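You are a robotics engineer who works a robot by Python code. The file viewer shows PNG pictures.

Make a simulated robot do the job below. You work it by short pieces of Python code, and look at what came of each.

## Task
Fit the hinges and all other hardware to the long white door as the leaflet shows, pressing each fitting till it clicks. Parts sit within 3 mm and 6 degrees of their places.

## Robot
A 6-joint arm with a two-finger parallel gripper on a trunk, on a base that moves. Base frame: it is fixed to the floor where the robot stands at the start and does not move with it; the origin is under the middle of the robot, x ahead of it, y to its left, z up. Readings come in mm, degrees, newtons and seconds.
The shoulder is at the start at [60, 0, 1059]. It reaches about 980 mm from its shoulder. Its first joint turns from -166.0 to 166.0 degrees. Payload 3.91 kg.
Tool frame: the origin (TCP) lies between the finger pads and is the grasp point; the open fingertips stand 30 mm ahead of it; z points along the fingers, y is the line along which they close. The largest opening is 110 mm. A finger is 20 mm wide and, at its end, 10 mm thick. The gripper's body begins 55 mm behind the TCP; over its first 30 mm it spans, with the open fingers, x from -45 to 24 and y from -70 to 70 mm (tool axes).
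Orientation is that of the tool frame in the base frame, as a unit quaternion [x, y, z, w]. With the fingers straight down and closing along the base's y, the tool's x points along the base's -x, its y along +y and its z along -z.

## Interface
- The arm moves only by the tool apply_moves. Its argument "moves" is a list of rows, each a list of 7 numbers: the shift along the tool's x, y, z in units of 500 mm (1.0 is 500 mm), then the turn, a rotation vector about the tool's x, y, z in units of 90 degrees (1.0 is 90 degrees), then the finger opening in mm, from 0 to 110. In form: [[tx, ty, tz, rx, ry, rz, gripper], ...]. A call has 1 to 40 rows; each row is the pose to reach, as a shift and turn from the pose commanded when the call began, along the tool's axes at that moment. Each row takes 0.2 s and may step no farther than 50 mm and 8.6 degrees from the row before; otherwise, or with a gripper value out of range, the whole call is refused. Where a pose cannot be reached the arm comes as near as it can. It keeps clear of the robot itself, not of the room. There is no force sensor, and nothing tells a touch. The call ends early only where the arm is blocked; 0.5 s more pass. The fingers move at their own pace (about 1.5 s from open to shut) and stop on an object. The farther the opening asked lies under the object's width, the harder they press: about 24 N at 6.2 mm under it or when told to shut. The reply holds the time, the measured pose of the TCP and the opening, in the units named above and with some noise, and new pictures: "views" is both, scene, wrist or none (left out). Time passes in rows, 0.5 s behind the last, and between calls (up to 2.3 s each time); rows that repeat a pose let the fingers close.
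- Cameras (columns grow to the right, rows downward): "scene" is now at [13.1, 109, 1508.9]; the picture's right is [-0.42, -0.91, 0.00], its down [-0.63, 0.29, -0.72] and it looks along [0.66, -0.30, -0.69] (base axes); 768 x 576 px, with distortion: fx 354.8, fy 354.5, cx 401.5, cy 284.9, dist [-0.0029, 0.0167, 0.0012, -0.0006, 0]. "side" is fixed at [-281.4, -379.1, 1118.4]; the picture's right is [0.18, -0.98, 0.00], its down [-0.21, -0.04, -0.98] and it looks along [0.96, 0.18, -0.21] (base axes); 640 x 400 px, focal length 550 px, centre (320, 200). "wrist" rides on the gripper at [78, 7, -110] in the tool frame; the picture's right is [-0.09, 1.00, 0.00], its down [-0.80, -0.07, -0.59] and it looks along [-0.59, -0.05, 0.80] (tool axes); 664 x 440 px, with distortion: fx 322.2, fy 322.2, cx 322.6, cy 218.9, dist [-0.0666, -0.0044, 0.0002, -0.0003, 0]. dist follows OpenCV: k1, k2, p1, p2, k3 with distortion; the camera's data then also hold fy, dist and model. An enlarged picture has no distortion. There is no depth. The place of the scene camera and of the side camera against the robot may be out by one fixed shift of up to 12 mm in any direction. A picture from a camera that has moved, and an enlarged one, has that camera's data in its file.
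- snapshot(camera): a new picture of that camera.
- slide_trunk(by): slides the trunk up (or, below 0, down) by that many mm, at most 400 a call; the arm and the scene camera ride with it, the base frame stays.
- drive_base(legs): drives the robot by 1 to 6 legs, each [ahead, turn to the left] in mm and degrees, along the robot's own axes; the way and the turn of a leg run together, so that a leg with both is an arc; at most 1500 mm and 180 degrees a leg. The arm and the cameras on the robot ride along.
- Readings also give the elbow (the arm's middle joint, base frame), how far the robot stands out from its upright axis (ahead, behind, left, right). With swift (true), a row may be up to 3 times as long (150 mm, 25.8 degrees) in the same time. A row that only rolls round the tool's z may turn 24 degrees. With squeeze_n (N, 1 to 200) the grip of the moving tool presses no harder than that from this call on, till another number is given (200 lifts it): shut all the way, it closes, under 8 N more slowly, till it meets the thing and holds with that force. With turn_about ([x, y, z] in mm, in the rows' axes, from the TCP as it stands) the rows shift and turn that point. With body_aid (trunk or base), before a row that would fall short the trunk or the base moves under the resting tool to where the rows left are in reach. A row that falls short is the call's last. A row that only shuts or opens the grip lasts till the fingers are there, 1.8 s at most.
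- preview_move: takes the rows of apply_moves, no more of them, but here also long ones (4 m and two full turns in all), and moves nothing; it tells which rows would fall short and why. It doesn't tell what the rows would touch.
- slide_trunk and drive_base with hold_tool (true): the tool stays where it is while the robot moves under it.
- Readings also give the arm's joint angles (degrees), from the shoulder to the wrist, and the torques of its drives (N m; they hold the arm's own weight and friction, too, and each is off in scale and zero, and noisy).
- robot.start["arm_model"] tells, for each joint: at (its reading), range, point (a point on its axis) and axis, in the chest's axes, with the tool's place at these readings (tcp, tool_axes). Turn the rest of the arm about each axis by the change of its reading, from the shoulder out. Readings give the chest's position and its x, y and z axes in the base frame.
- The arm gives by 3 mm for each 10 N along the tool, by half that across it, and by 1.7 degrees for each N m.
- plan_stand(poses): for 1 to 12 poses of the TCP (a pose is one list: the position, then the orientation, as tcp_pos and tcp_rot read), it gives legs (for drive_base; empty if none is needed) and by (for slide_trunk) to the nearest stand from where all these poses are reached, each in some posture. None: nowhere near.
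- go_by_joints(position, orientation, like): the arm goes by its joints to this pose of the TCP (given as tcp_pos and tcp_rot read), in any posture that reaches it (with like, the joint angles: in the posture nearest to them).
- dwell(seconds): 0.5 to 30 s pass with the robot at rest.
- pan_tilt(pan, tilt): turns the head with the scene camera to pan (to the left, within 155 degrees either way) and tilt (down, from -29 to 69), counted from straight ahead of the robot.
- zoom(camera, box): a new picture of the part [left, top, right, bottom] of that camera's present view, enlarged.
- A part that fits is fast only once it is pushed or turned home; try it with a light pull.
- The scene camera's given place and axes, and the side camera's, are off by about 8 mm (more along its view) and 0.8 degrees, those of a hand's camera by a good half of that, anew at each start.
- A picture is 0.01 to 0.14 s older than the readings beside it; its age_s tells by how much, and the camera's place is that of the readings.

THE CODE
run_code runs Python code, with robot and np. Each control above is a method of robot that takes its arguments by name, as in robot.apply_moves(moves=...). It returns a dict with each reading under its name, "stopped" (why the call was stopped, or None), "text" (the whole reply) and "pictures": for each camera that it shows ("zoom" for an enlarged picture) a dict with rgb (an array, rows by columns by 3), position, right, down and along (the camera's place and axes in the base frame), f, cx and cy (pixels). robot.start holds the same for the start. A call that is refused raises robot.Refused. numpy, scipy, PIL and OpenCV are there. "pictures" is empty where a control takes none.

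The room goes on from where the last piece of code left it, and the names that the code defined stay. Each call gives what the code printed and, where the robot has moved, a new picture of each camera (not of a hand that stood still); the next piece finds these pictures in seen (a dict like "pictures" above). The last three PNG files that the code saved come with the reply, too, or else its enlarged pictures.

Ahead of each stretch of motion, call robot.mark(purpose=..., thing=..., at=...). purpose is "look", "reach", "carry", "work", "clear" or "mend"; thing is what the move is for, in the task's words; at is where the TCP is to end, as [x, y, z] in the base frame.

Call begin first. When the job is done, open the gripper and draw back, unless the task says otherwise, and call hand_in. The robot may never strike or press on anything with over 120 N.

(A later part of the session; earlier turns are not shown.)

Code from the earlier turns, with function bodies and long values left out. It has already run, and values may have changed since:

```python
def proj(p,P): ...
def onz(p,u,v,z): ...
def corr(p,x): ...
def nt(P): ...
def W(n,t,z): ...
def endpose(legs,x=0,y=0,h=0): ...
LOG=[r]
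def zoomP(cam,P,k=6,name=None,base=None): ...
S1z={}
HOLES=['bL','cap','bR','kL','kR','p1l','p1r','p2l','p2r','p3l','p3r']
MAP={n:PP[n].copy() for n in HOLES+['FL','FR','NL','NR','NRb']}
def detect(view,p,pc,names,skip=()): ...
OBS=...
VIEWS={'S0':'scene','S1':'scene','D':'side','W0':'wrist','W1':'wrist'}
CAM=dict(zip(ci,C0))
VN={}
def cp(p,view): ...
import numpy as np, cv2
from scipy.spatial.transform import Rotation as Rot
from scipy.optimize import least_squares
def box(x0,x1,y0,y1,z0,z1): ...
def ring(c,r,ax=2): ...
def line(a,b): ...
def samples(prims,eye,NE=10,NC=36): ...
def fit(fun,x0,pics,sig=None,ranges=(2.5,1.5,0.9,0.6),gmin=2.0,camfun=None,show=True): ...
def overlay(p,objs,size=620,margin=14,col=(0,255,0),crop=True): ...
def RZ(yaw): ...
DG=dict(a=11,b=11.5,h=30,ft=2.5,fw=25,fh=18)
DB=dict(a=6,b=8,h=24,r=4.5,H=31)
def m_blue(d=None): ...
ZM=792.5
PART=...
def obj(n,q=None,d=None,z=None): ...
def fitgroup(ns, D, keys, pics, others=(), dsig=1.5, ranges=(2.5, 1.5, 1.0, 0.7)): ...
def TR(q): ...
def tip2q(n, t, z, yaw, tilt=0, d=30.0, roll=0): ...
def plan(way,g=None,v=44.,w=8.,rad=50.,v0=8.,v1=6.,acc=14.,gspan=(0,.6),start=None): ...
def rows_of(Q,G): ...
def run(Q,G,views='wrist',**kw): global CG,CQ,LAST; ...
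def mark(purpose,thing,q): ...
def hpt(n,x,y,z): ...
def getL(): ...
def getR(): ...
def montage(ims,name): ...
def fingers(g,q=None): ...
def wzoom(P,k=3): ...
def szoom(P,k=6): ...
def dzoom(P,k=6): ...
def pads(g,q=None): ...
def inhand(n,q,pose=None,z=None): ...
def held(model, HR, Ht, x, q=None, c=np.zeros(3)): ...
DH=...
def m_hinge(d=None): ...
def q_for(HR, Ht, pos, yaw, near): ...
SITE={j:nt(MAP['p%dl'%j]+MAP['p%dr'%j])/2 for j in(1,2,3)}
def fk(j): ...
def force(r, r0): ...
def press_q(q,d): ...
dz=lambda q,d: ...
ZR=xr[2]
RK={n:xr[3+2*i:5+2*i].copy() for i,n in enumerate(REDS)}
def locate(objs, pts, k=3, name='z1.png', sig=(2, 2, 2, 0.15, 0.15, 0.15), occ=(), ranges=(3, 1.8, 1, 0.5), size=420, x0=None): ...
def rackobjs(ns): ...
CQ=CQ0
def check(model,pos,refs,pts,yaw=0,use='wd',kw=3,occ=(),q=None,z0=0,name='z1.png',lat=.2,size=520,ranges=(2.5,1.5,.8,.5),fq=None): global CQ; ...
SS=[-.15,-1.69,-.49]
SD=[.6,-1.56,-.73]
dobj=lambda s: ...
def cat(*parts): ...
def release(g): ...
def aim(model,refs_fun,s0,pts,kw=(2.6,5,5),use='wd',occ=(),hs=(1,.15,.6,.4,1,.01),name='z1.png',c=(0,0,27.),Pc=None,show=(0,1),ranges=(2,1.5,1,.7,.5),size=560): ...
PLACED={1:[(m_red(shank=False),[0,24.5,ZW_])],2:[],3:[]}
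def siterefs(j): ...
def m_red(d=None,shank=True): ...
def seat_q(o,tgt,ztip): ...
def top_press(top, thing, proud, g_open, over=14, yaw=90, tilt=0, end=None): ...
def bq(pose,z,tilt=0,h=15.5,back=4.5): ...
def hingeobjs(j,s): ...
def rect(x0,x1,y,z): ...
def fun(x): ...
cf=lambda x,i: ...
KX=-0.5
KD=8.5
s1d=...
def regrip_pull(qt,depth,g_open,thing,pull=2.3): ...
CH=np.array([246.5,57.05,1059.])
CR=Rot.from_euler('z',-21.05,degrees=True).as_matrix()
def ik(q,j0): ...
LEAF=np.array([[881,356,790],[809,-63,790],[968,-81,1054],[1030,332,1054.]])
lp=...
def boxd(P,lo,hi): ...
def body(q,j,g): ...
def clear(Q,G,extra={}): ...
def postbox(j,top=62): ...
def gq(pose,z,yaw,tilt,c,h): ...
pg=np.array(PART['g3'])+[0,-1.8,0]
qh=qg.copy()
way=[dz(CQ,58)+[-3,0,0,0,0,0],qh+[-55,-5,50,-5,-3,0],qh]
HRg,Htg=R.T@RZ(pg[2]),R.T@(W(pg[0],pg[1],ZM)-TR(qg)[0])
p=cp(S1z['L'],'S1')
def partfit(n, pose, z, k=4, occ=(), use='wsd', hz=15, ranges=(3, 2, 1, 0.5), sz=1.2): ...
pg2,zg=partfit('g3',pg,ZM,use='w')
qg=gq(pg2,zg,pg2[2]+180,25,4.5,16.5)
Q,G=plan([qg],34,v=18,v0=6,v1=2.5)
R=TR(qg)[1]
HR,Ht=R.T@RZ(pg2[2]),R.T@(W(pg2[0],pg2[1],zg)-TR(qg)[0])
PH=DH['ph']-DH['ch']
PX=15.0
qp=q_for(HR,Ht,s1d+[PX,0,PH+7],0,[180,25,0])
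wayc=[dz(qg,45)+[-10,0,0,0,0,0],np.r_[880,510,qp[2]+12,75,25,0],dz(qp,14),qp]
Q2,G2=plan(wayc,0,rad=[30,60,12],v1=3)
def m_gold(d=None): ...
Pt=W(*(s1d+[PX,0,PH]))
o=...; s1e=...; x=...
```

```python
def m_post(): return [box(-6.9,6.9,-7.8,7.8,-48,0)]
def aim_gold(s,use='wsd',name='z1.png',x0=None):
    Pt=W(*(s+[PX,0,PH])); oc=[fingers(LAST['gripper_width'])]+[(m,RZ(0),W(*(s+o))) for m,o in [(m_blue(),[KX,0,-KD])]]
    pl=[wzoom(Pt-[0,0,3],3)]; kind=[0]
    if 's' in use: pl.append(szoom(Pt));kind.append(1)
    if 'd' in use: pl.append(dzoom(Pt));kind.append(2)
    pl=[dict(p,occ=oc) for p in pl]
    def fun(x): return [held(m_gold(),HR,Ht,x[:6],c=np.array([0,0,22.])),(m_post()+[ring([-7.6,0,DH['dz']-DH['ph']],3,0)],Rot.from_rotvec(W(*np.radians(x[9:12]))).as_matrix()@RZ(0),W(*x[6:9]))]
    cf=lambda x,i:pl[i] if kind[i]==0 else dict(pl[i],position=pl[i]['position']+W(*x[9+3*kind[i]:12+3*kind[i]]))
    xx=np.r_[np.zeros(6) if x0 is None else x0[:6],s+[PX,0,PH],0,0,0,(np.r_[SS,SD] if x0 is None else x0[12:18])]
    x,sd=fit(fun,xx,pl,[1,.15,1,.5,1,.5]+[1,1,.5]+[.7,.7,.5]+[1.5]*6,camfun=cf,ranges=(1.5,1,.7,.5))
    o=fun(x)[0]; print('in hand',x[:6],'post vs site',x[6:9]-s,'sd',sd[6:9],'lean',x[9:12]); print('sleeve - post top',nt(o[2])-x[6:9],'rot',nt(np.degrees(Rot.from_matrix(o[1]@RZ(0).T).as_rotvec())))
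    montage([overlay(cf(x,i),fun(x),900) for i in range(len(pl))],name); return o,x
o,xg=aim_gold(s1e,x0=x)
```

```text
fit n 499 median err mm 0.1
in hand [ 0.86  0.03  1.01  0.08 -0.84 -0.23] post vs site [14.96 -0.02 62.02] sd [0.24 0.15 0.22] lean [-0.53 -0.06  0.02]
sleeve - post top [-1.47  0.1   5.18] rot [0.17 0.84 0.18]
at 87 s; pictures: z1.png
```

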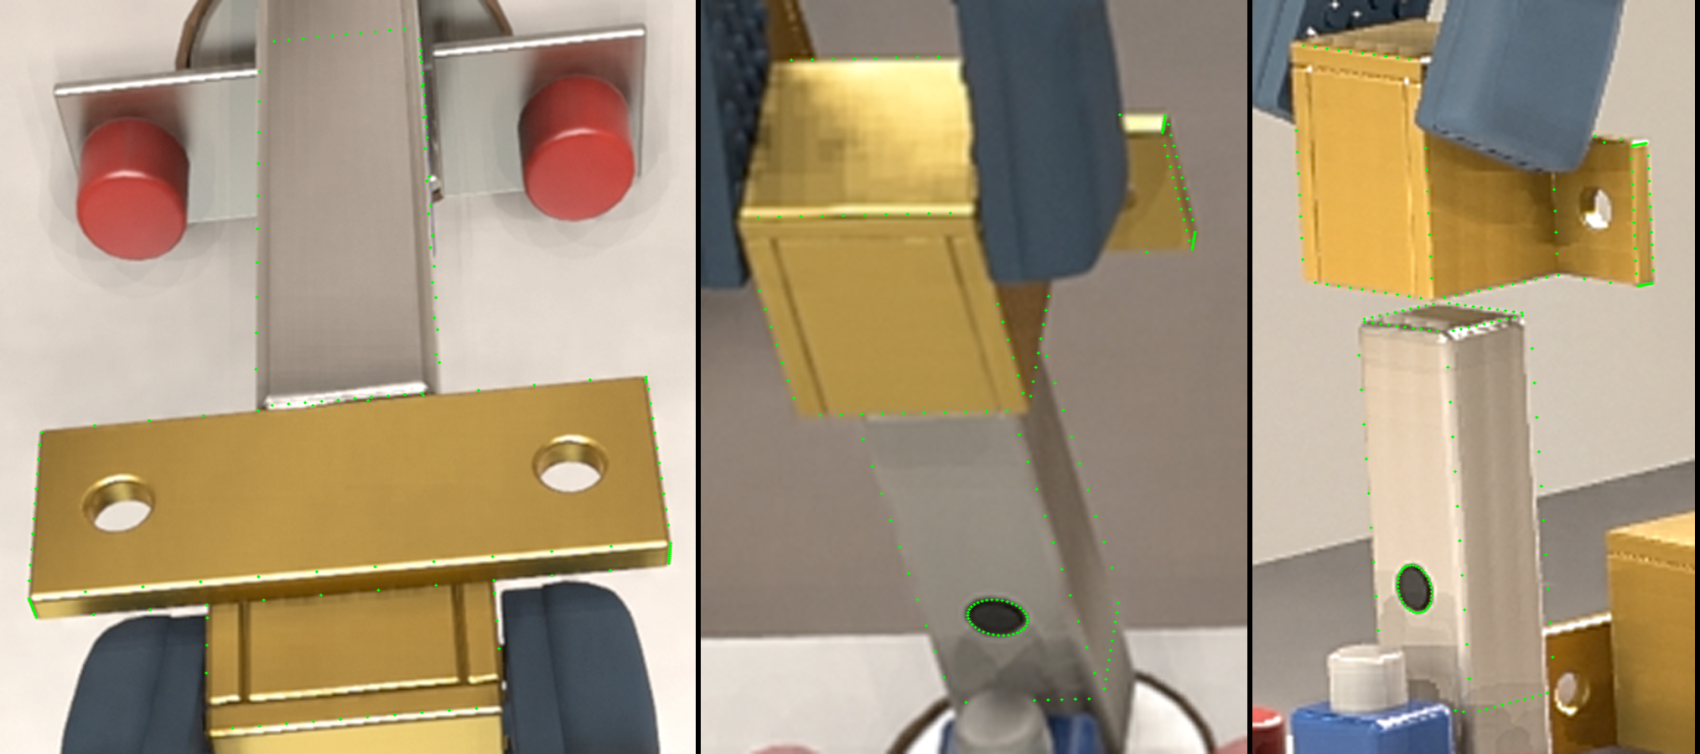

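```python
def rehold(o): P,R=TR(CQ); return R.T@o[1],R.T@(o[2]-P)
def q_soft(o,pos,yaw=0,k=.6):
    # pose putting the held part's origin at pos, taking out the share k of its measured turn
    P,R=TR(CQ); e=Rot.from_matrix(RZ(yaw)@o[1].T).as_rotvec()*k; R2=Rot.from_rotvec(e).as_matrix()@R; Ht=R.T@(o[2]-P)
    s=least_squares(lambda a:Rot.from_matrix(TR([0,0,0,*a])[1].T@R2).as_rotvec(),CQ[3:])
    return np.r_[nt(W(*pos)-R2@Ht),s.x]
ptop=xg[6:9].copy(); GD=26.7
qs=q_soft(o,ptop-[0,0,GD]); HR,Ht=rehold(o); print(qs-CQ)
mark('work','gold mounting plate',qs); r0=LAST
Q=np.array([dz(qs,GD+d) for d in(3,1.2,-.8,-3,-5.5)])
r=run(Q,np.zeros(len(Q))); print('force',force(r,r0))
x=check(m_gold(),ptop-[0,0,GD],siterefs(1)(s1e),[W(*ptop)-[0,0,25]],occ=[dobj(s1e)],z0=GD-4,use='wsd',lat=.7,ranges=(3,2,1,.5),kw=2.2)
```

```text
[  1.08  -0.04 -31.81  -0.15  -0.5   -0.11]
t 88.8 rows 5 cmd [762.89 498.41 909.14 179.85  24.5   -0.11] err [-0.14 -0.43  2.26] [0.21 0.31 0.05] grip 22.0 J [-31.0, 54.2, 0.0, 68.1, 13.0, 79.4, -153.4] tq [0.11, -28.9, -0.92, -8.26, 0.2, 0.38, 0.08] chestz 1058.2 
force [-1.1  0.7]
  fit n 1758 median err mm 0.23
part off [ 0.16  0.03 22.74] sd z 0.12 rot [0.44 0.22 0.14] hand shift [0.46 0.11 1.82] [0.24 0.12 0.17]
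at 89 s; pictures: scene, wrist, side, z1.png
```

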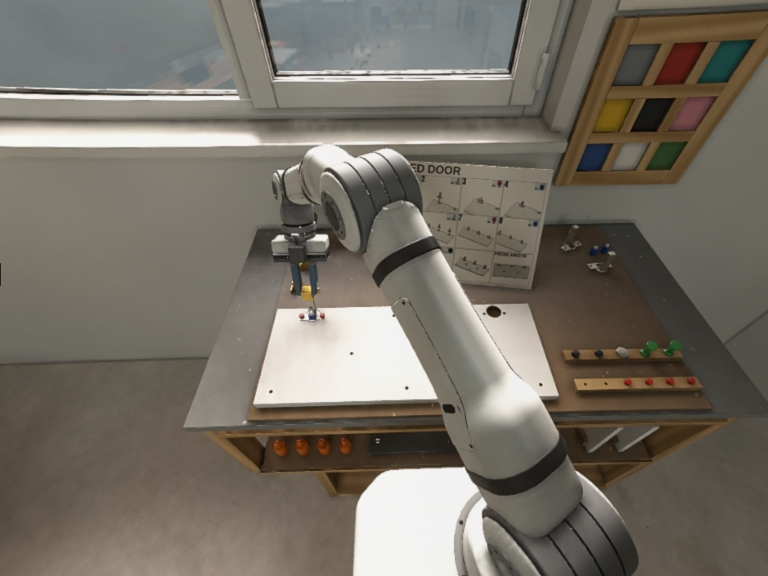

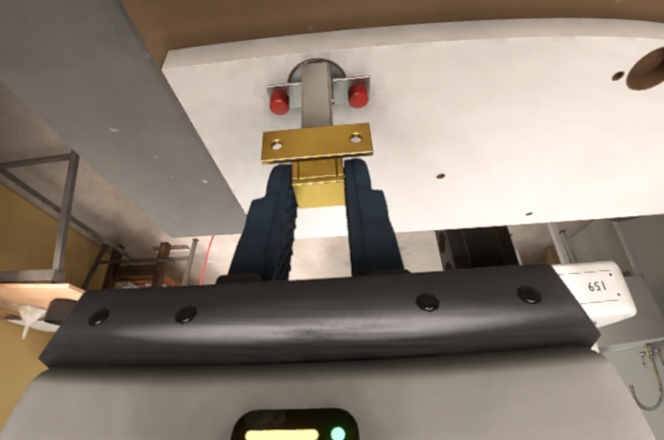

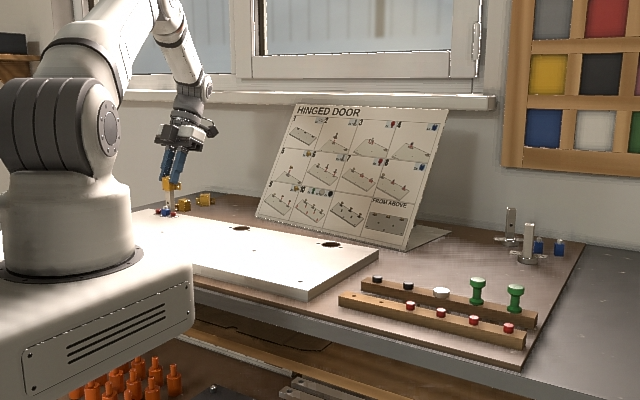

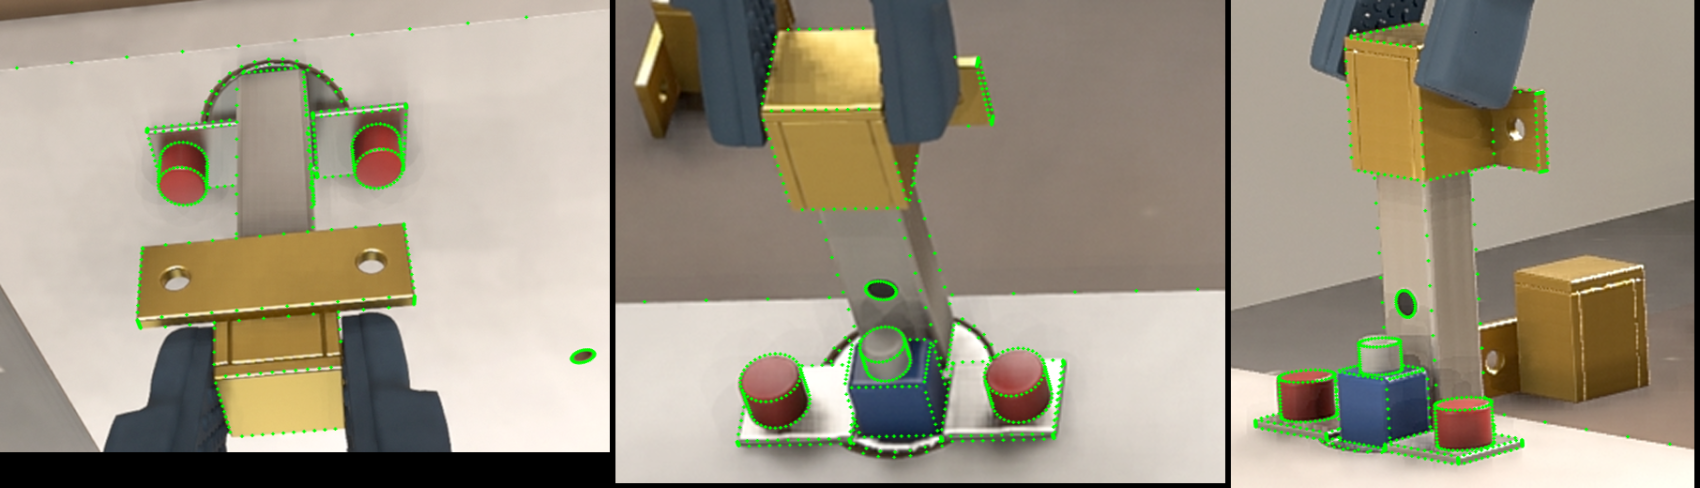

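```python
Q=np.array([dz(qs,d) for d in(16,10,5,1)]+[press_q(qs,d) for d in(2.5,5.5,8,9,9)])
r=run(Q,np.zeros(len(Q))); print('force',force(r,r0))
x=check(m_gold(),ptop-[0,0,GD],siterefs(1)(s1e),[W(*ptop)-[0,0,30]],occ=[dobj(s1e)],z0=1,use='wsd',lat=.7,ranges=(3,2,1,.5),kw=2.2,q=qs)
```

```text
t 90.6 rows 9 cmd [761.03 498.42 878.94 179.85  24.5   -0.11] err [2.   0.21 8.76] [ 0.42  0.27 -0.13] grip 22.0 J [-31.0, 56.0, 0.0, 68.4, 13.3, 77.2, -153.9] tq [-1.64, -16.96, -1.19, -2.87, -0.28, -0.63, 0.04] chestz 1058.9 
force [18.6 21.9]
  fit n 1601 median err mm 0.23
part off [ 0.19 -0.03 -0.23] sd z 0.12 rot [-0.39  0.62  0.16] hand shift [ 0.37  0.21 -0.31] [0.23 0.1  0.04]
at 91 s; pictures: scene, wrist, side, z1.png
```

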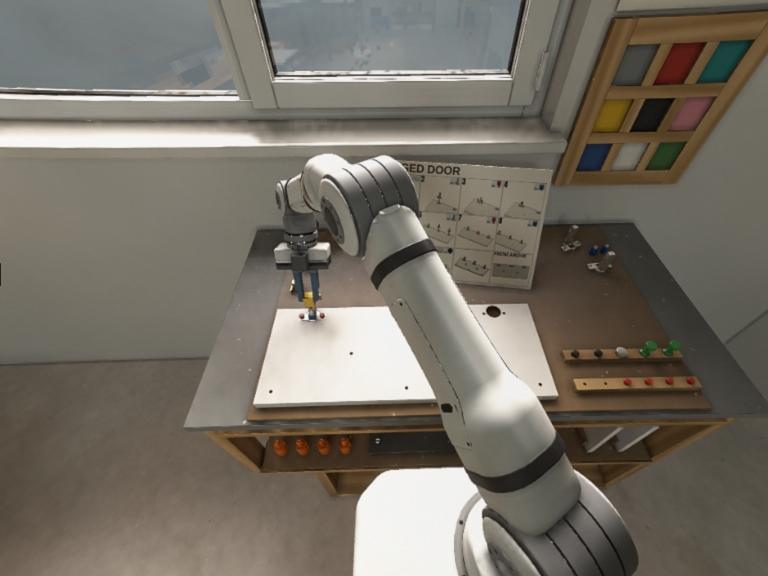

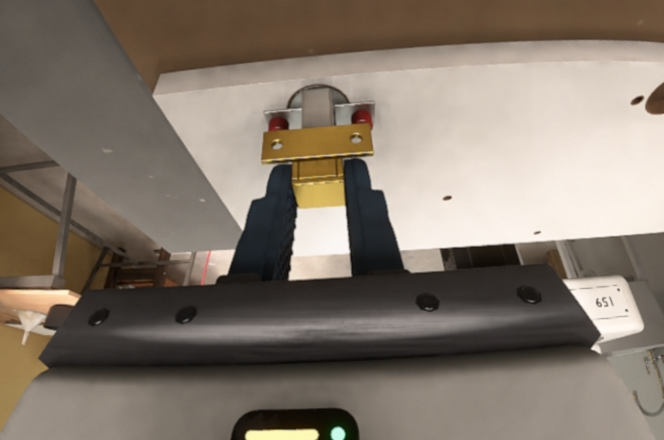

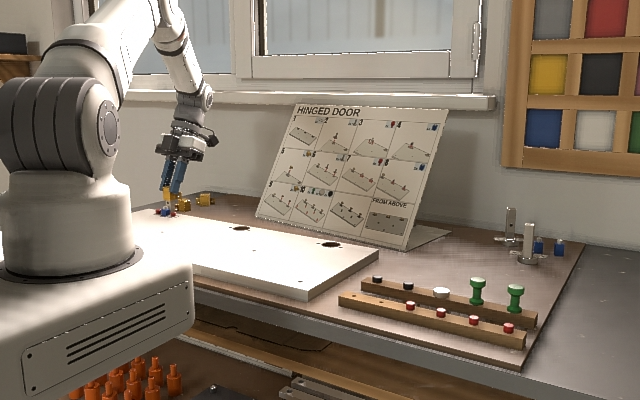

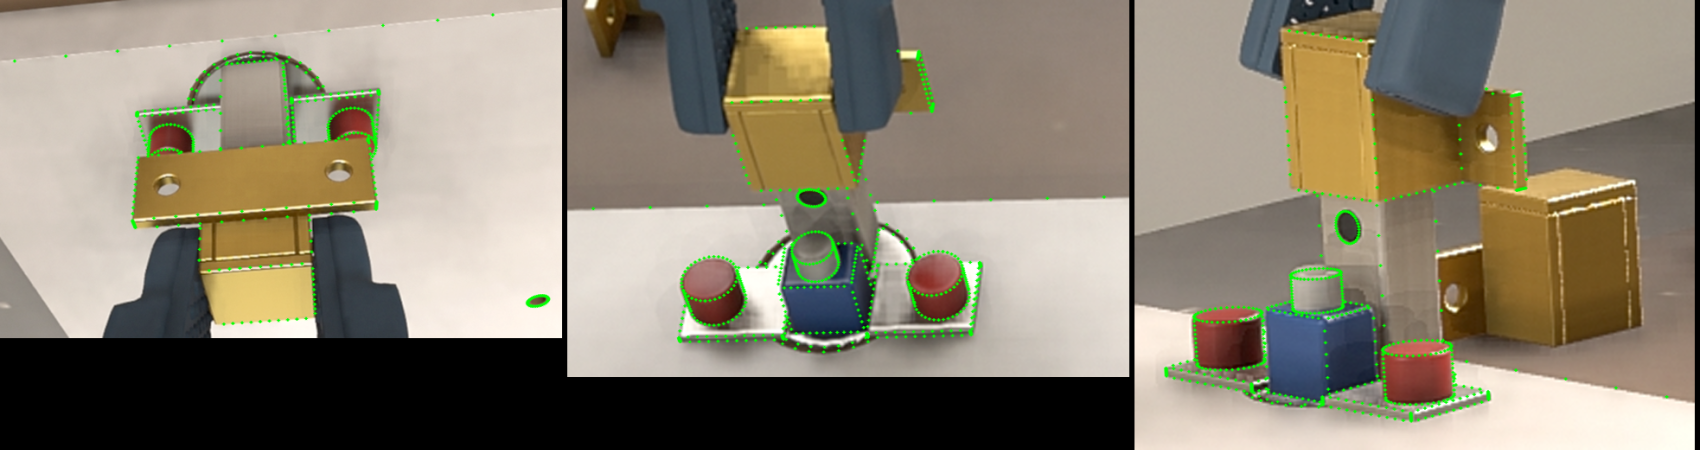

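```python
GD=26.95
Q=np.array([press_q(qs,d) for d in(4,0,-2.4)])
r=run(Q,np.zeros(len(Q))); print('force',force(r,r0))
x=check(m_gold(),ptop-[0,0,GD],siterefs(1)(s1e),[W(*ptop)-[0,0,30]],occ=[dobj(s1e)],z0=1,use='wsd',lat=.7,ranges=(3,2,1,.5),kw=2.2,q=dz(qs,1))
```

```text
t 91.5 rows 3 cmd [763.39 498.41 890.34 179.85  24.5   -0.11] err [-0.16  0.29 -2.64] [ 0.4   0.38 -0.13] grip 22.0 J [-31.0, 55.8, 0.0, 68.6, 13.3, 77.3, -153.9] tq [0.57, -32.29, -0.9, -10.12, 0.37, 0.54, 0.01] chestz 1057.9 
force [-6.7 -6.6]
  fit n 1608 median err mm 0.22
part off [ 0.17 -0.04  0.08] sd z 0.12 rot [-0.42  0.68  0.09] hand shift [ 0.42  0.18 -1.21] [0.2  0.14 0.06]
at 91 s; pictures: scene, wrist, side, z1.png
```

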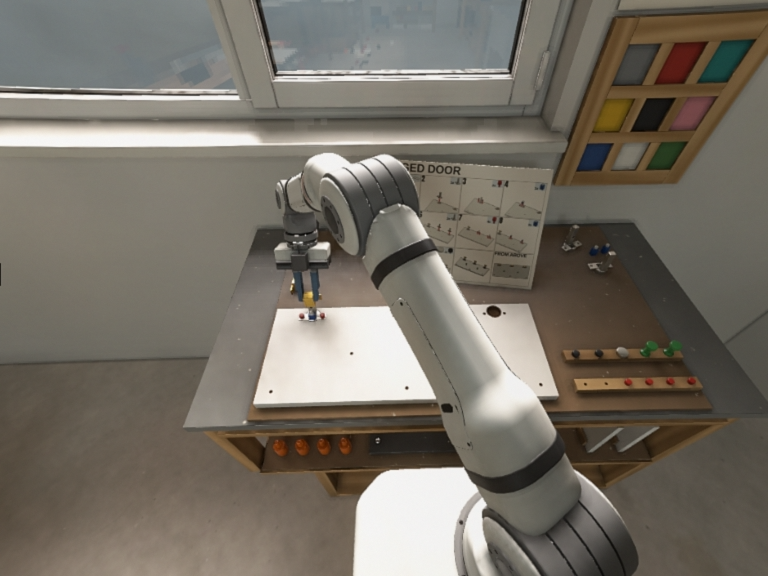

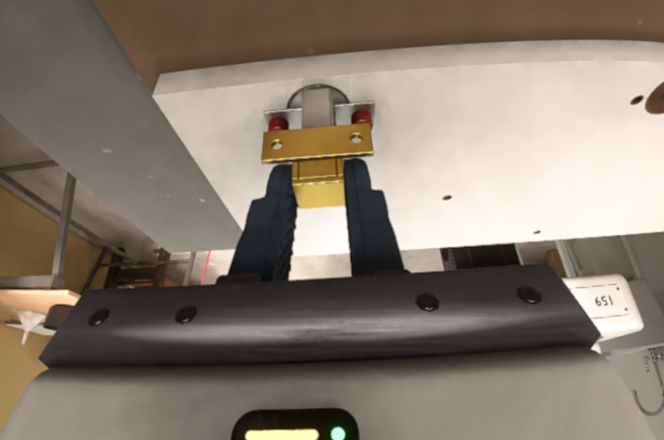

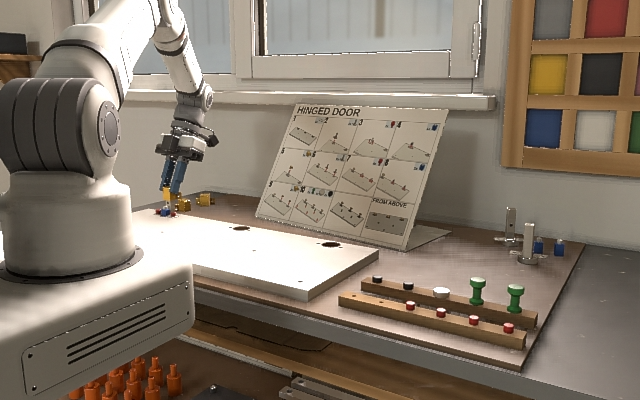

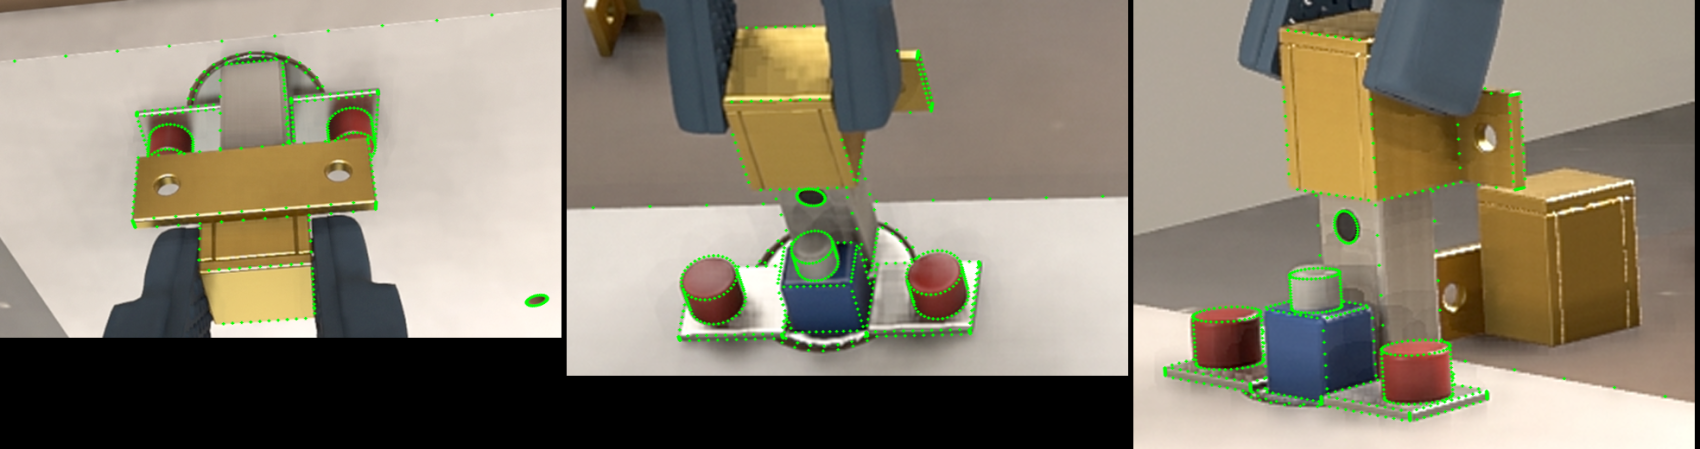

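```python
PLACED[1].append((m_gold(),[PX,0,PH+.3-GD]))
ims=fitgroup(['hR1','hR2'],DH,[],getR(),['b2','b3'])
def goldbox(j): s=SITE[j]; return ([s[0]+4,s[1]-27,800],[s[0]+29,s[1]+25,873])
def pbox(n,r=12,h=72): c=hpt(n,15,0,0); return ([c[0]-r,c[1]-r,780],[c[0]+r,c[1]+r,ZM+h])
def back(q,d): q=q.copy(); q[:3]=nt(W(*q[:3])-TR(q)[1][:,2]*d); return q
qg=tip2q(*hpt('hR1',15,0,52),PART['hR1'][2],27,20); qh=back(qg,48)
way=[back(CQ,36),np.r_[690,260,965,110,5,0],np.r_[720,-130,960,40,15,0],np.r_[860,-225,945,25,25,0],qh]
Q,G=plan(way,36,rad=[18,120,100,50],v1=4)
J=clear(*cat((Q,G),([qg],[36])),{'gold1':goldbox(1),'hR2':pbox('hR2')}); print(qg,J[-1])
R=TR(qg)[1]; a,b=inhand('hR1',qg)
qp=q_for(a,b,SITE[2]+[0,0,12],0,[0,27,0])
wayc=[dz(qg,48)+[-8,0,0,0,0,0],np.r_[800,-190,qp[2]+35,15,27,0],np.r_[705,-50,qp[2]+35,5,27,0],qp+[-20,-40,35,0,0,0],qp]
Q2,G2=plan(wayc,16,start=qg,rad=[25,70,70,35],v1=4); J=clear(Q2,G2*0+16,{'hR2':pbox('hR2')})
def sweep(Q,a,b,model,boxes):
    best={}
    for i,q in enumerate(Q):
        P,R=TR(q); S=samples(model,np.array([1e3,0,0]),4,12)[0]; X=np.array([nt(p) for p in (S@a.T+b)@R.T+P])
        ds={'leaf':np.linalg.norm(X[:,None]-lp[None],axis=2).min(1)}; ds.update({k:boxd(X,*v) for k,v in boxes.items()})
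        for k,d in ds.items():
            if k not in best or d.min()<best[k][0]: best[k]=(round(float(d.min())),i)
    print('part clearance',best)
DOORB=([526,-30,780],[767,591,807])
sweep(Q2,a,b,m_hinge(),{'hR2':pbox('hR2'),'door':DOORB})
```

```text
fit n 2229 median err mm 0.21
hR1 [ 981.42 -217.8    24.8 ] [0.44 0.24 0.2 ]
hR2 [ 900.55 -267.7  -175.4 ] [0.4  0.22 0.21]
{'cx': 6, 'cr': 17.3, 'ch': 10.3, 'wt': 1.8, 'wx0': -9, 'wx1': 9.6, 'wy0': 9.2, 'wy1': 31.7, 'hy': 24.5, 'hr': 3.4, 'px0': 7.9, 'px1': 21.8, 'py': 7.7, 'ph': 72, 'dz': 39, 'dr': 3, 'kx0': -7.4, 'kx1': 6.4, 'ky': 8.2} [ 0.58  0.02  0.7  -0.14 -0.56 -0.83]
28 rows {'leaf': (88, 'hand', 25), 'sill': (129, 'wrist', 27), 'wall': (72, 'finger', 27), 'door': (21, 'finger', 27), 'gold1': (1, 'finger', 0), 'hR2': (43, 'finger', 23)} 
Jmin [ -30.8    18.7     0.     40.49   11.02   41.04 -153.31] Jmax [ 38.46  71.93   0.   121.33  29.43  79.62 -70.37] max step [6.24 6.23 0.   9.46 2.24 6.46 5.63]
[ 986.79 -215.32  858.38   24.8    27.      0.  ] [ 32.52  71.93   0.    40.49  27.56  55.32 -70.37]
19 rows {'leaf': (73, 'hand', 2), 'sill': (125, 'wrist', 1), 'wall': (78, 'hand', 0), 'door': (36, 'finger', 0), 'hR2': (48, 'finger', 3)} 
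Jmin [ -19.19   18.86    0.     41.79   27.44    2.4  -252.84] Jmax [ 37.95  70.2    0.   136.12 264.21  55.75 -70.22] max step [ 7.18  8.24  0.   15.16 90.57  6.44 83.47]
part clearance {'leaf': (83, 7), 'hR2': (19, 3), 'door': (12, 18)}
at 91 s; pictures: none, as the robot has not moved
```

```python
ims=fitgroup(['b2','b3'],DB,[],getR(),['hR1','hR2'],ranges=(1.5,1.2,1,.7)); montage(ims,'z1.png')
CH0=CH.copy()
def poses(th,tb2,tb3):
    g=tip2q(*hpt('hR1',15,0,52),PART['hR1'][2],th,20); a,b=inhand('hR1',g)
    P={'hR1':g,'hR1up':dz(g,48),'h@2':q_for(a,b,SITE[2]-[0,0,10],0,[0,th,0]),'h@3':q_for(a,b,SITE[3]-[0,0,10],0,[0,th,0])}
    for n,tl in(('b2',tb2),('b3',tb3)):
        P[n]=bq(PART[n],ZM,tl); P[n+'up']=dz(P[n],35)
        for j in(2,3): P[n+'@%d'%j]=tip2q(*(SITE[j]+[-3,0,15]),0,tl)
    P['g2']=gq(PART['g2'],ZM,PART['g2'][2],14,-2,18); P['g2@3']=tip2q(*(SITE[3]+[15,0,53]),0,14); P['hR2']=tip2q(*hpt('hR2',15,0,52),-85.5,0,20); P['hR2up']=dz(P['hR2'],50)
    return P
for d in(0,-100,-150,-200):
    CH=CH0+[0,0,d]; print('trunk',d)
    for k,q in poses(25,18,25).items():
        j,e=ik(q,[-np.degrees(np.arctan2(q[1]-144,q[0]-268)),50,0,70,0,40,0]); print('  ',k,j[[1,3,4,5]].round(0),'!' if e>.1 else '',end=';')
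    print()
CH=CH0.copy()
```

```text
fit n 860 median err mm 0.2
b2 [ 956.84 -274.41   10.24] [0.46 0.24 1.04]
b3 [ 964.2  -309.81    1.28] [0.46 0.24 1.76]
{'a': 5.85, 'b': 7.9, 'h': 23.8, 'r': 4.4, 'H': 30.1} [-0.74  0.16  0.13  0.05  0.42  0.7 ]
trunk 0
   hR1 [73. 38. 25. 57.] ;   hR1up [69. 38. 24. 61.] ;   h@2 [ 31. 127.  77.  -8.] ;   h@3 [ 30. 129. -52.  -7.] ;   b2 [73. 40. 16. 55.] ;   b2up [70. 40. 15. 58.] ;   b2@2 [ 33. 126. -54.   7.] ;   b2@3 [  32.  129. -121.   -4.] ;   b3 [74. 41. 21. 48.] ;   b3up [71. 41. 20. 50.] ;   b3@2 [ 32. 130.  53. -11.] ;   b3@3 [ 31. 133. -32. -10.] ;   g2 [65. 57.  2. 45.] ;   g2@3 [ 28. 123.  10.  15.] ;   hR2 [68. 44.  0. 68.] ;   hR2up [65. 43.  0. 72.] ;
trunk -100
   hR1 [67. 35. 23. 66.] ;   hR1up [66. 29. 22. 72.] ;   h@2 [ 18. 125. -32.  15.] ;   h@3 [ 17. 127.  25.  12.] ;   b2 [66. 38. 14. 63.] ;   b2up [65. 35. 14. 67.] ;   b2@2 [ 20. 125. -18.  20.] ;   b2@3 [ 18. 127.  12.  18.] ;   b3 [66. 40. 19. 55.] ;   b3up [65. 38. 18. 59.] ;   b3@2 [ 18. 129. -44.  12.] ;   b3@3 [ 17. 132.  38.   9.] ;   g2 [57. 55.  2. 53.] ;   g2@3 [ 17. 119.   5.  30.] ;   hR2 [63. 40.  0. 78.] ;   hR2up [62. 34.  0. 84.] ;
trunk -150
   hR1 [66. 29. 22. 72.] ;   hR1up [71. 11. 21. 84.] !;   h@2 [ 13. 123. -22.  22.] ;   h@3 [ 11. 125.  15.  20.] ;   b2 [65. 34. 14. 69.] ;   b2up [65. 29. 13. 74.] ;   b2@2 [ 14. 122. -13.  27.] ;   b2@3 [ 13. 125.   9.  25.] ;   b3 [64. 37. 18. 60.] ;   b3up [64. 32. 17. 65.] ;   b3@2 [ 12. 127. -27.  19.] ;   b3@3 [ 11. 130.  20.  16.] ;   g2 [55. 53.  1. 59.] ;   g2@3 [ 13. 116.   4.  37.] ;   hR2 [62. 34.  0. 84.] ;   hR2up [64. 22.  0. 94.] ;
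trunk -200
   hR1 [71. 11. 21. 84.] !;   hR1up [67. 11. 21. 85.] !;   h@2 [  9. 119. -16.  30.] ;   h@3 [  7. 121.  11.  28.] ;   b2 [65. 25. 13. 77.] ;   b2up [69. 11. 13. 86.] !;   b2@2 [ 10. 119. -10.  35.] ;   b2@3 [  8. 121.   7.  33.] ;   b3 [64. 30. 17. 67.] ;   b3up [66. 20. 16. 75.] ;   b3@2 [  7. 124. -19.  26.] ;   b3@3 [  6. 126.  13.  24.] ;   g2 [53. 48.  1. 65.] ;   g2@3 [  9. 112.   4.  45.] ;   hR2 [64. 22.  0. 94.] ;   hR2up [ 65.  11.   0. 102.] !;
at 91 s; pictures: z1.png
```

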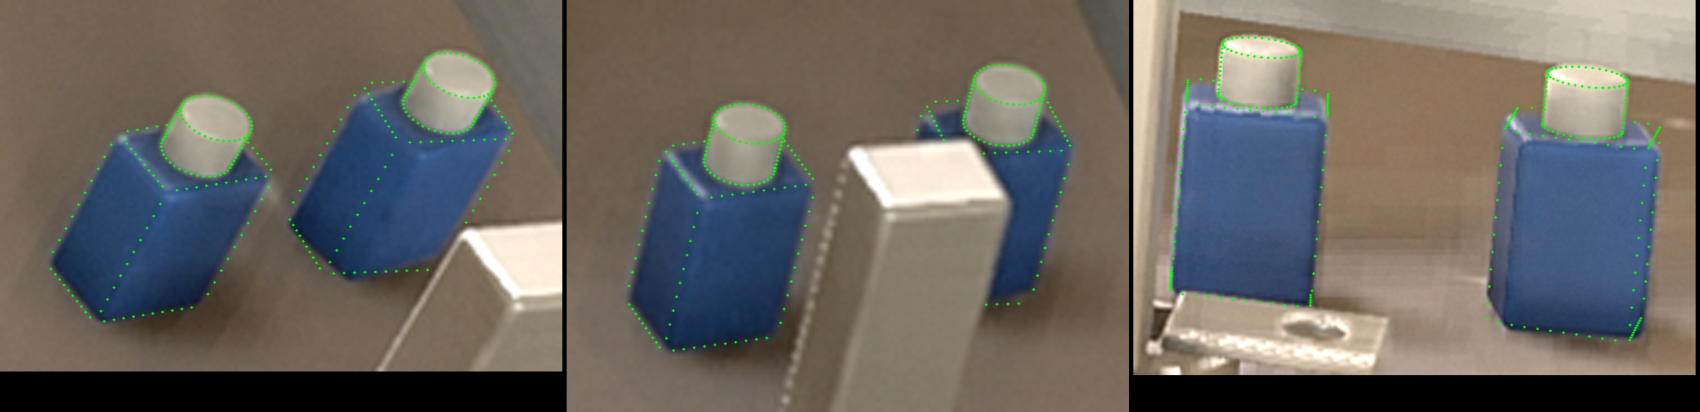

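```python
for y0 in(12,22,30):
    PART['b3'][2]=y0; ims=fitgroup(['b2','b3'],DB,[],getR(),['hR1','hR2'],ranges=(1.2,1,.7))
montage(ims,'z1.png')
```

```text
fit n 878 median err mm 0.19
b2 [ 956.8  -274.35   11.84] [0.45 0.24 1.11]
b3 [ 964.23 -309.81   18.04] [0.46 0.24 1.11]
{'a': 5.85, 'b': 7.9, 'h': 23.8, 'r': 4.4, 'H': 30.1} [-0.61  0.07  0.13  0.07  0.27  0.9 ]
  fit n 877 median err mm 0.19
b2 [ 956.77 -274.31   12.88] [0.45 0.24 1.03]
b3 [ 964.23 -309.81   18.51] [0.46 0.24 1.14]
{'a': 5.85, 'b': 7.9, 'h': 23.8, 'r': 4.4, 'H': 30.1} [-0.58  0.03  0.17  0.05  0.22  0.86]
  fit n 875 median err mm 0.18
b2 [ 956.77 -274.3    12.98] [0.45 0.24 1.01]
b3 [ 964.22 -309.81   18.99] [0.46 0.24 1.17]
{'a': 5.85, 'b': 7.9, 'h': 23.8, 'r': 4.4, 'H': 30.1} [-0.58  0.02  0.17  0.06  0.22  0.87]
at 91 s; pictures: z1.png
```

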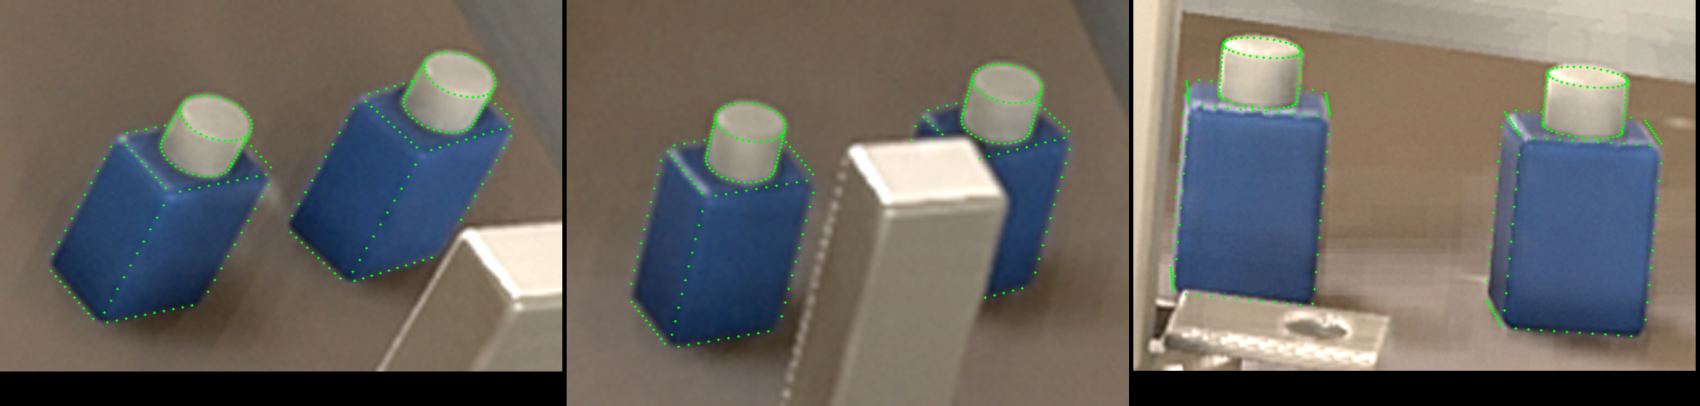

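```python
PART['b3'][2]=18.5
print(nt(CH0))
CR0=CR.copy()
for tS in(40,20,0):
    CH=W(211,tS,1059); CR=RZ(0); print('stand t',tS)
    P={}
    for tl in(0,8):
        g=tip2q(*hpt('hR1',15,0,52),PART['hR1'][2],tl,20); P['hR1/%d'%tl]=g; P['up/%d'%tl]=dz(g,45)+[-10,0,0,0,0,0]
        P['b3/%d'%tl]=bq(PART['b3'],ZM,tl)
    P['b2/0']=bq(PART['b2'],ZM,0)
    P['b@3/8']=tip2q(*(SITE[3]+[-3,0,15]),0,8)
    for tl in(20,25): P['g2/%d'%tl]=gq(PART['g2'],ZM,PART['g2'][2],tl,-2,18); P['g@2/%d'%tl]=tip2q(*(SITE[2]+[15,0,53]),0,tl); P['g@3/%d'%tl]=tip2q(*(SITE[3]+[15,0,53]),0,tl)
    for tl in(12,18): P['g1/%d'%tl]=gq(PART['g1'],ZM,PART['g1'][2],tl,-2,18); P['g@3/%d'%tl]=tip2q(*(SITE[3]+[15,0,53]),0,tl)
    P['bR']=tip2q(*nt(MAP['bR']),90); P['R6']=tip2q(*RK['R6'],ZR,90); P['pass']=tip2q(560,tS,850,90)
    for k,q in P.items():
        j,e=ik(q,[-np.degrees(np.arctan2(q[1]-tS,q[0]-271)),50,0,70,0,40,np.degrees(np.arctan2(q[1]-tS,q[0]-271))-q[3]]); print('  ',k,j[[3,4,5,6]].round(0),'!' if e>.1 else '',end=';')
    print()
CH=CH0.copy();CR=CR0.copy()
```

```text
[ 208.59  143.21 1059.  ]
stand t 40
   hR1/0 [ 27.   0.  77. -44.] ;   up/0 [ 34.   0.  76. -44.] ;   b3/0 [ 11.   0.  83. -46.] ;   hR1/8 [ 43.   6.  63. -48.] ;   up/8 [ 47.   6.  64. -48.] ;   b3/8 [ 39.   7.  63. -50.] ;   b2/0 [ 39.   0.  68. -38.] ;   b@3/8 [123.  -1.  16.   4.] ;   g2/20 [41. -1. 46.  2.] ;   g@2/20 [117. -37.  17.  65.] ;   g@3/20 [129. -11.   5.  13.] ;   g2/25 [50. -1. 36.  2.] ;   g@2/25 [ 120.  298.   15. -269.] ;   g@3/25 [132.  22.  -3. -20.] ;   g1/12 [ 45.  10.  57. -52.] ;   g@3/12 [123.  -2.  17.   4.] ;   g1/18 [ 53.  18.  49. -58.] ;   g@3/18 [127.  -6.   8.   9.] ;   bR [148.   0.   6. -98.] ;   R6 [ 120.   -0.   24. -142.] ;   pass [147.   0.  16. -90.] ;
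stand t 20
   hR1/0 [ 33.   0.  74. -43.] ;   up/0 [ 38.   0.  74. -43.] ;   b3/0 [ 29.   0.  74. -44.] ;   hR1/8 [ 46.   6.  61. -47.] ;   up/8 [ 50.   6.  62. -47.] ;   b3/8 [ 44.   7.  60. -49.] ;   b2/0 [ 44.   0.  66. -36.] ;   b@3/8 [123.  -3.  16.   8.] ;   g2/20 [33. -1. 51.  3.] ;   g@2/20 [115. -36.  18.  66.] ;   g@3/20 [128. -21.   5.  26.] ;   g2/25 [44. -2. 39.  4.] ;   g@2/25 [ 118. -239.  -16.  269.] ;   g@3/25 [132.  42.  -4. -36.] ;   g1/12 [ 38.  10.  60. -50.] ;   g@3/12 [123.  -4.  17.   9.] ;   g1/18 [ 47.  17.  52. -56.] ;   g@3/18 [127. -12.   8.  17.] ;   bR [149.   0.   6. -94.] ;   R6 [ 122.   -0.   23. -140.] ;   pass [147.   0.  16. -90.] ;
stand t 0
   hR1/0 [ 37.   0.  71. -41.] ;   up/0 [ 42.   0.  72. -41.] ;   b3/0 [ 36.   0.  70. -43.] ;   hR1/8 [ 49.   6.  59. -46.] ;   up/8 [ 53.   6.  61. -46.] ;   b3/8 [ 49.   7.  57. -48.] ;   b2/0 [ 48.   0.  64. -35.] ;   b@3/8 [123.  -4.  17.  11.] ;   g2/20 [15. -2. 60.  4.] ;   g@2/20 [113. -35.  20.  66.] ;   g@3/20 [128. -28.   6.  36.] ;   g2/25 [37. -2. 43.  5.] ;   g@2/25 [116. -56.  18.  88.] ;   g@3/25 [131.  57.  -4. -49.] ;   g1/12 [ 28.   9.  66. -48.] ;   g@3/12 [122.  -5.  18.  13.] ;   g1/18 [ 40.  16.  55. -53.] ;   g@3/18 [ 127.  163.   -9. -156.] ;   bR [149.   0.   6. -90.] ;   R6 [ 125.   -0.   21. -138.] ;   pass [147.   0.  16. -90.] ;
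at 91 s; pictures: none, as the robot has not moved
```

```python
qT=np.r_[700,50,965,120,0,0]
Q,G=plan([back(CQ,36),qT+[10,260,0,30,8,0],qT],36,rad=[18,100],v1=6)
clear(Q,G,{'gold1':goldbox(1)})
mark('clear','gold mounting plate',back(CQ,36)); release(34)
mark('reach','hinge',qT); Q,G=plan([back(CQ,36),qT+[10,260,0,30,8,0],qT],36,rad=[18,100],v1=6); G[:]=34
r=run(Q,G,views='none')
b0=np.mean([l['chest position'] for l in LOG[-8:]],0); h0=np.mean([np.arctan2(-l['chest axes'][0][1]*-1,l['chest axes'][0][0]) for l in LOG[-8:]]); print(b0,np.degrees(h0))
def f(x):
    e,h=endpose([[-x[0],40.],[0,-80.],[x[1],x[2]]],b0[0],b0[1],h0); return [e[0]-210,e[1]-15,h]
s=least_squares(f,[190,190,40]); print(s.x,s.fun)
legs=[[-float(s.x[0]),40.],[0.,-80.],[float(s.x[1]),float(s.x[2])]]
mark('reach','hinge (stand further right)',qT+[2,-128,0,0,0,0])
rb=robot.drive_base(legs=legs); print(rb['text']); print(nt(np.array(rb['chest position'])),nt(np.array(rb['tcp_pos'])))
```

```text
14 rows {'leaf': (119, 'cam', 2), 'sill': (135, 'cam', 1), 'wall': (165, 'cam', 1), 'door': (66, 'finger', 0), 'gold1': (0, 'finger', 0)} 
Jmin [ -30.82   19.31    0.     66.49    0.     41.2  -153.33] Jmax [  12.64   55.58    0.    119.65   12.59   79.87 -132.25] max step [ 5.09  6.91  0.   11.55  1.51  7.92  3.2 ]
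t 92.3 rows 1 cmd [763.39 498.41 890.34 179.85  24.5   -0.11] err [-0.02  0.46  2.16] [ 0.43 -0.24  0.03] grip 34.1 J [-31.0, 55.5, 0.0, 68.6, 13.0, 77.1, -153.8] tq [-0.66, -28.03, -1.42, -7.76, 0.32, 0.72, 0.06] chestz 1058.3 
t 95.5 rows 14 cmd [700.  50. 965. 120.   0.   0.] err [ 0.74 -2.25 -1.  ] [0.18 0.18 0.04] grip 34.1 J [12.9, 19.5, 0.0, 119.1, 0.2, 41.5, -132.5] tq [-0.46, -17.28, -0.74, -7.15, 0.06, 0.23, 0.05] chestz 1058.2 
[ 246.66   56.86 1058.27] -21.050262708150385
[189.94 190.45  39.61] [-0. -0.  0.]
clock: 103.4
tcp_pos: [619.7, -334.5, 966.3]
tcp_rot: [0.756, -0.655, -0.001, 0.0]
gripper_width: 34.1
joint angles: [12.8, 19.5, 0.0, 119.1, 0.2, 41.5, -132.6]
joint torques: [-0.76, -17.16, -0.8, -6.61, -0.01, 0.12, 0.07]
elbow: [393.3, -182.4, 1422.9]
trunk travel left (down, up): [-484.0, 126.0]
robot x, y, heading: [199.9, -67.0, -21.5]
stands out: [551.0, 260.0, 263.0, 263.0]
chest position: [197.6, -64.5, 1058.0]
chest axes: [[0.9313, -0.3641, 0.0], [0.3641, 0.9313, -0.0003], [0.0001, 0.0003, 1.0]]
head pan, tilt: [-3.0, 48.0]
[ 207.5    12.19 1058.  ] [699.09 -84.82 966.3 ]
at 103 s; pictures: scene, wrist, side
```

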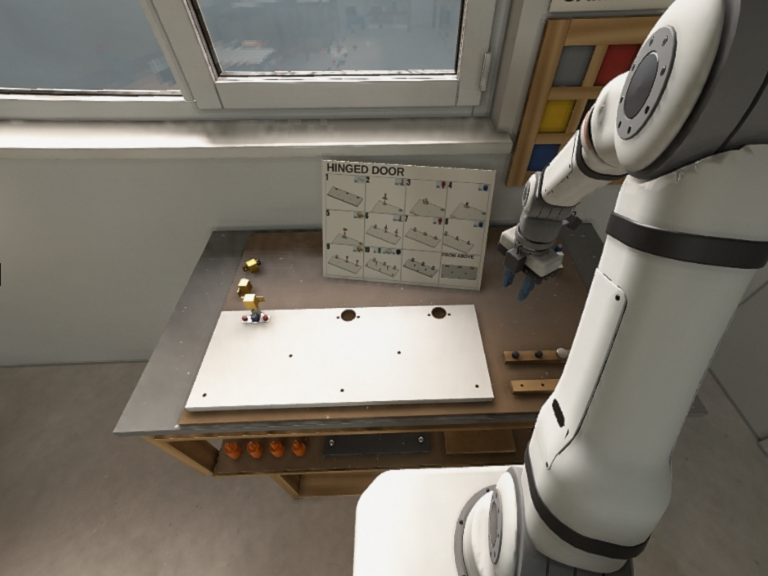

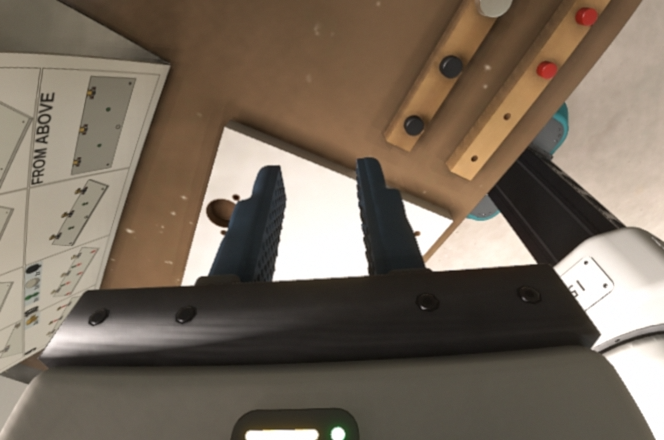

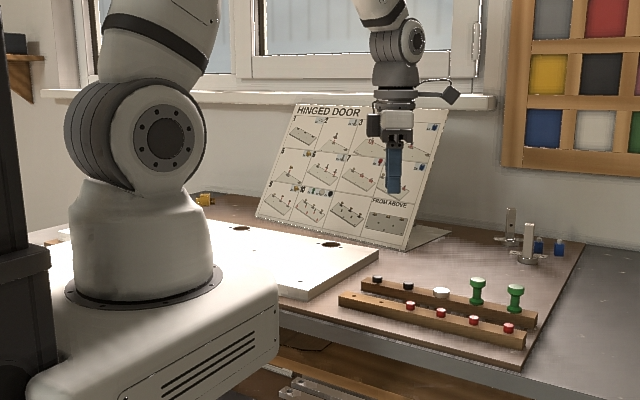

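```python
b1=np.array(rb['chest position']); h1=np.arctan2(rb['chest axes'][0][1],rb['chest axes'][0][0]); print(np.degrees(h1))
dR=Rot.from_euler('z',h1-h0).as_matrix(); P=dR@(W(*CQ[:3])-b0)+b1; P[2]=CQ[2]
CQ=np.r_[nt(P),CQ[3]+np.degrees(h1-h0),0,0]; print(CQ); LAST=rb; rb['cq']=CQ.copy(); LOG.append(rb)
CH=np.r_[b1[:2],1058.5]; CR=Rot.from_euler('z',h1).as_matrix()
def holeobjs(ns): return [([ring([0,0,0],3.9)],RZ(0),MAP[n]) for n in ns]
cs=nt(MAP['FR']); edge=([line([0,0,0],[0,120,0]),line([0,0,0],[-110,0,0])],RZ(0),MAP['FR'])
sh=locate(rackobjs(['R3','R4','K1','K2'])+holeobjs(['p3r'])+[([ring([6,0,0],18.6)],RZ(0),W(*SITE[3]))],[W(551,-205,808),W(621,-125,808),W(738,30,807)],k=4,ranges=(4,2.5,1.2,.6),sig=(3,3,3,.3,.3,.3))
S2=robot.snapshot(camera='scene')['pictures']['scene']; VIEWS['S2']='scene'
for n in ['bL','kL','cap','p2l','p3r','bR']:
    p=zoomP('scene',MAP[n],6,base=cp(S2,'scene')); OBS+=[o for o in detect('S2',p,cp(p,'S1'),[h for h in HOLES if h not in('p1l','p1r')]) if o[2] not in[a[2] for a in OBS if a[0]=='S2']]
o2=[o for o in OBS if o[0]=='S2']; print([o[2] for o in o2])
def f(v): return np.r_[np.concatenate([(proj(corr(o[1],CAM['scene']+v),MAP[o[2]])[0]-o[3:5])/.6 for o in o2]),(v-VN['S1'])[:3]/2,(v-VN['S1'])[3:]/np.radians(.1)]
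s=least_squares(f,VN['S1']); VN['S2']=s.x; print(s.x[:3],np.degrees(s.x[3:]),np.abs(s.fun).max())
S2c=cp(S2,'S2')
def szoom(P,k=6):
    p=zoomP('scene',P,k,base=S2c); return cp(p,'S2')
```

```text
-21.35345450851149
[698.2 -83.5 965.  119.7   0.    0. ]
  fit n 346 median err mm 0.11
shift [-1.66  0.34  0.24] rot [-0.03 -0.05 -0.04] sd [0.43 0.34 0.2 ]
['bL', 'cap', 'kL', 'p2l', 'kR', 'p2r', 'p3l', 'p3r', 'bR']
[-0.55 -0.79  0.13] [-0.02 -0.01 -0.02] 0.44179383297849506
at 103 s; pictures: z1.png
```

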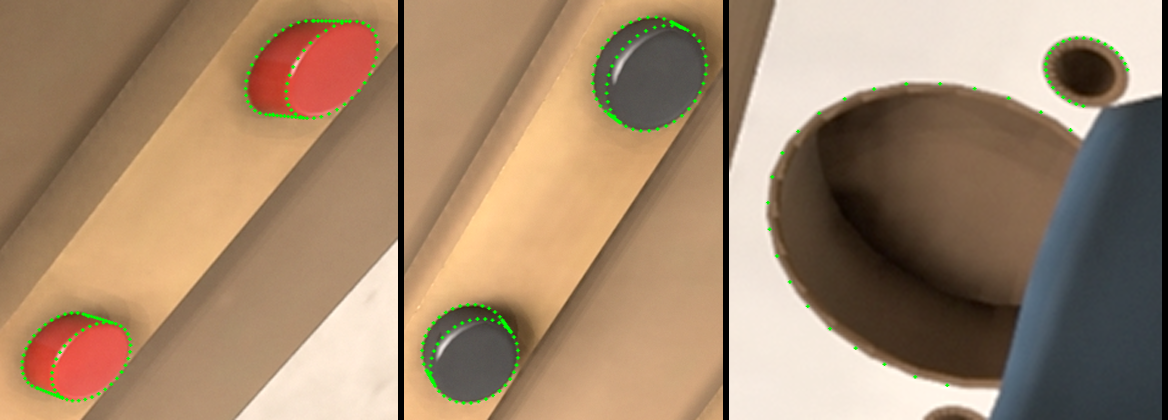

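```python
SH2=np.array([-1.6,.3,.2])
ph=np.array(PART['hR1'])+[SH2[0],SH2[1],0]
def hq(pose,z,yaw,h=49):
    y=np.radians(pose[2]); return tip2q(pose[0]+14.9*np.cos(y),pose[1]+14.9*np.sin(y),z+h,yaw)
qg=hq(ph,ZM,ph[2]+90); qh=dz(qg,33)
way=[np.r_[860,-205,945,116,0,0],qh]
Q,G=plan(way,34,rad=90,v1=4); clear(*cat((Q,G),([qg],[34])),{'hR2':pbox('hR2')})
print(robot.preview_move(moves=rows_of(*cat((Q,G),([qg],[34]))))['text'])
mark('reach','hinge',qg); r=run(Q,G)
ph2,zh=partfit('hR1',ph,ZM,k=2.6,use='w',hz=30)
```

```text
12 rows {'leaf': (66, 'hand', 5), 'sill': (36, 'wrist', 11), 'wall': (21, 'hand', 10), 'door': (30, 'finger', 11), 'hR2': (47, 'finger', 7)} 
Jmin [  13.31   20.91    0.     31.99    0.     41.9  -135.45] Jmax [  19.08   73.07    0.    117.19    0.     76.92 -131.91] max step [ 1.55  6.87  0.   11.79  0.    5.13  0.98]
every row is in reach
t 106.0 rows 11 cmd [ 993.35 -211.25  900.56  114.8     0.      0.  ] err [ 1.59 -1.8  -1.56] [ 0.34  0.23 -0.11] grip 34.1 J [17.3, 71.8, 0.0, 30.8, 0.2, 77.7, -131.8] tq [0.06, -33.22, -0.94, -8.56, 0.1, 0.1, 0.04] chestz 1058.1 
  fit n 398 median err mm 0.19
hR1 [ 978.99 -218.2    25.02  791.19] change [-0.83 -0.7   0.22  2.64] sd [0.08 0.14 0.17 0.4 ] fixed cams [0. 0. 0.]
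at 106 s; pictures: scene, wrist, side, z1.png
```

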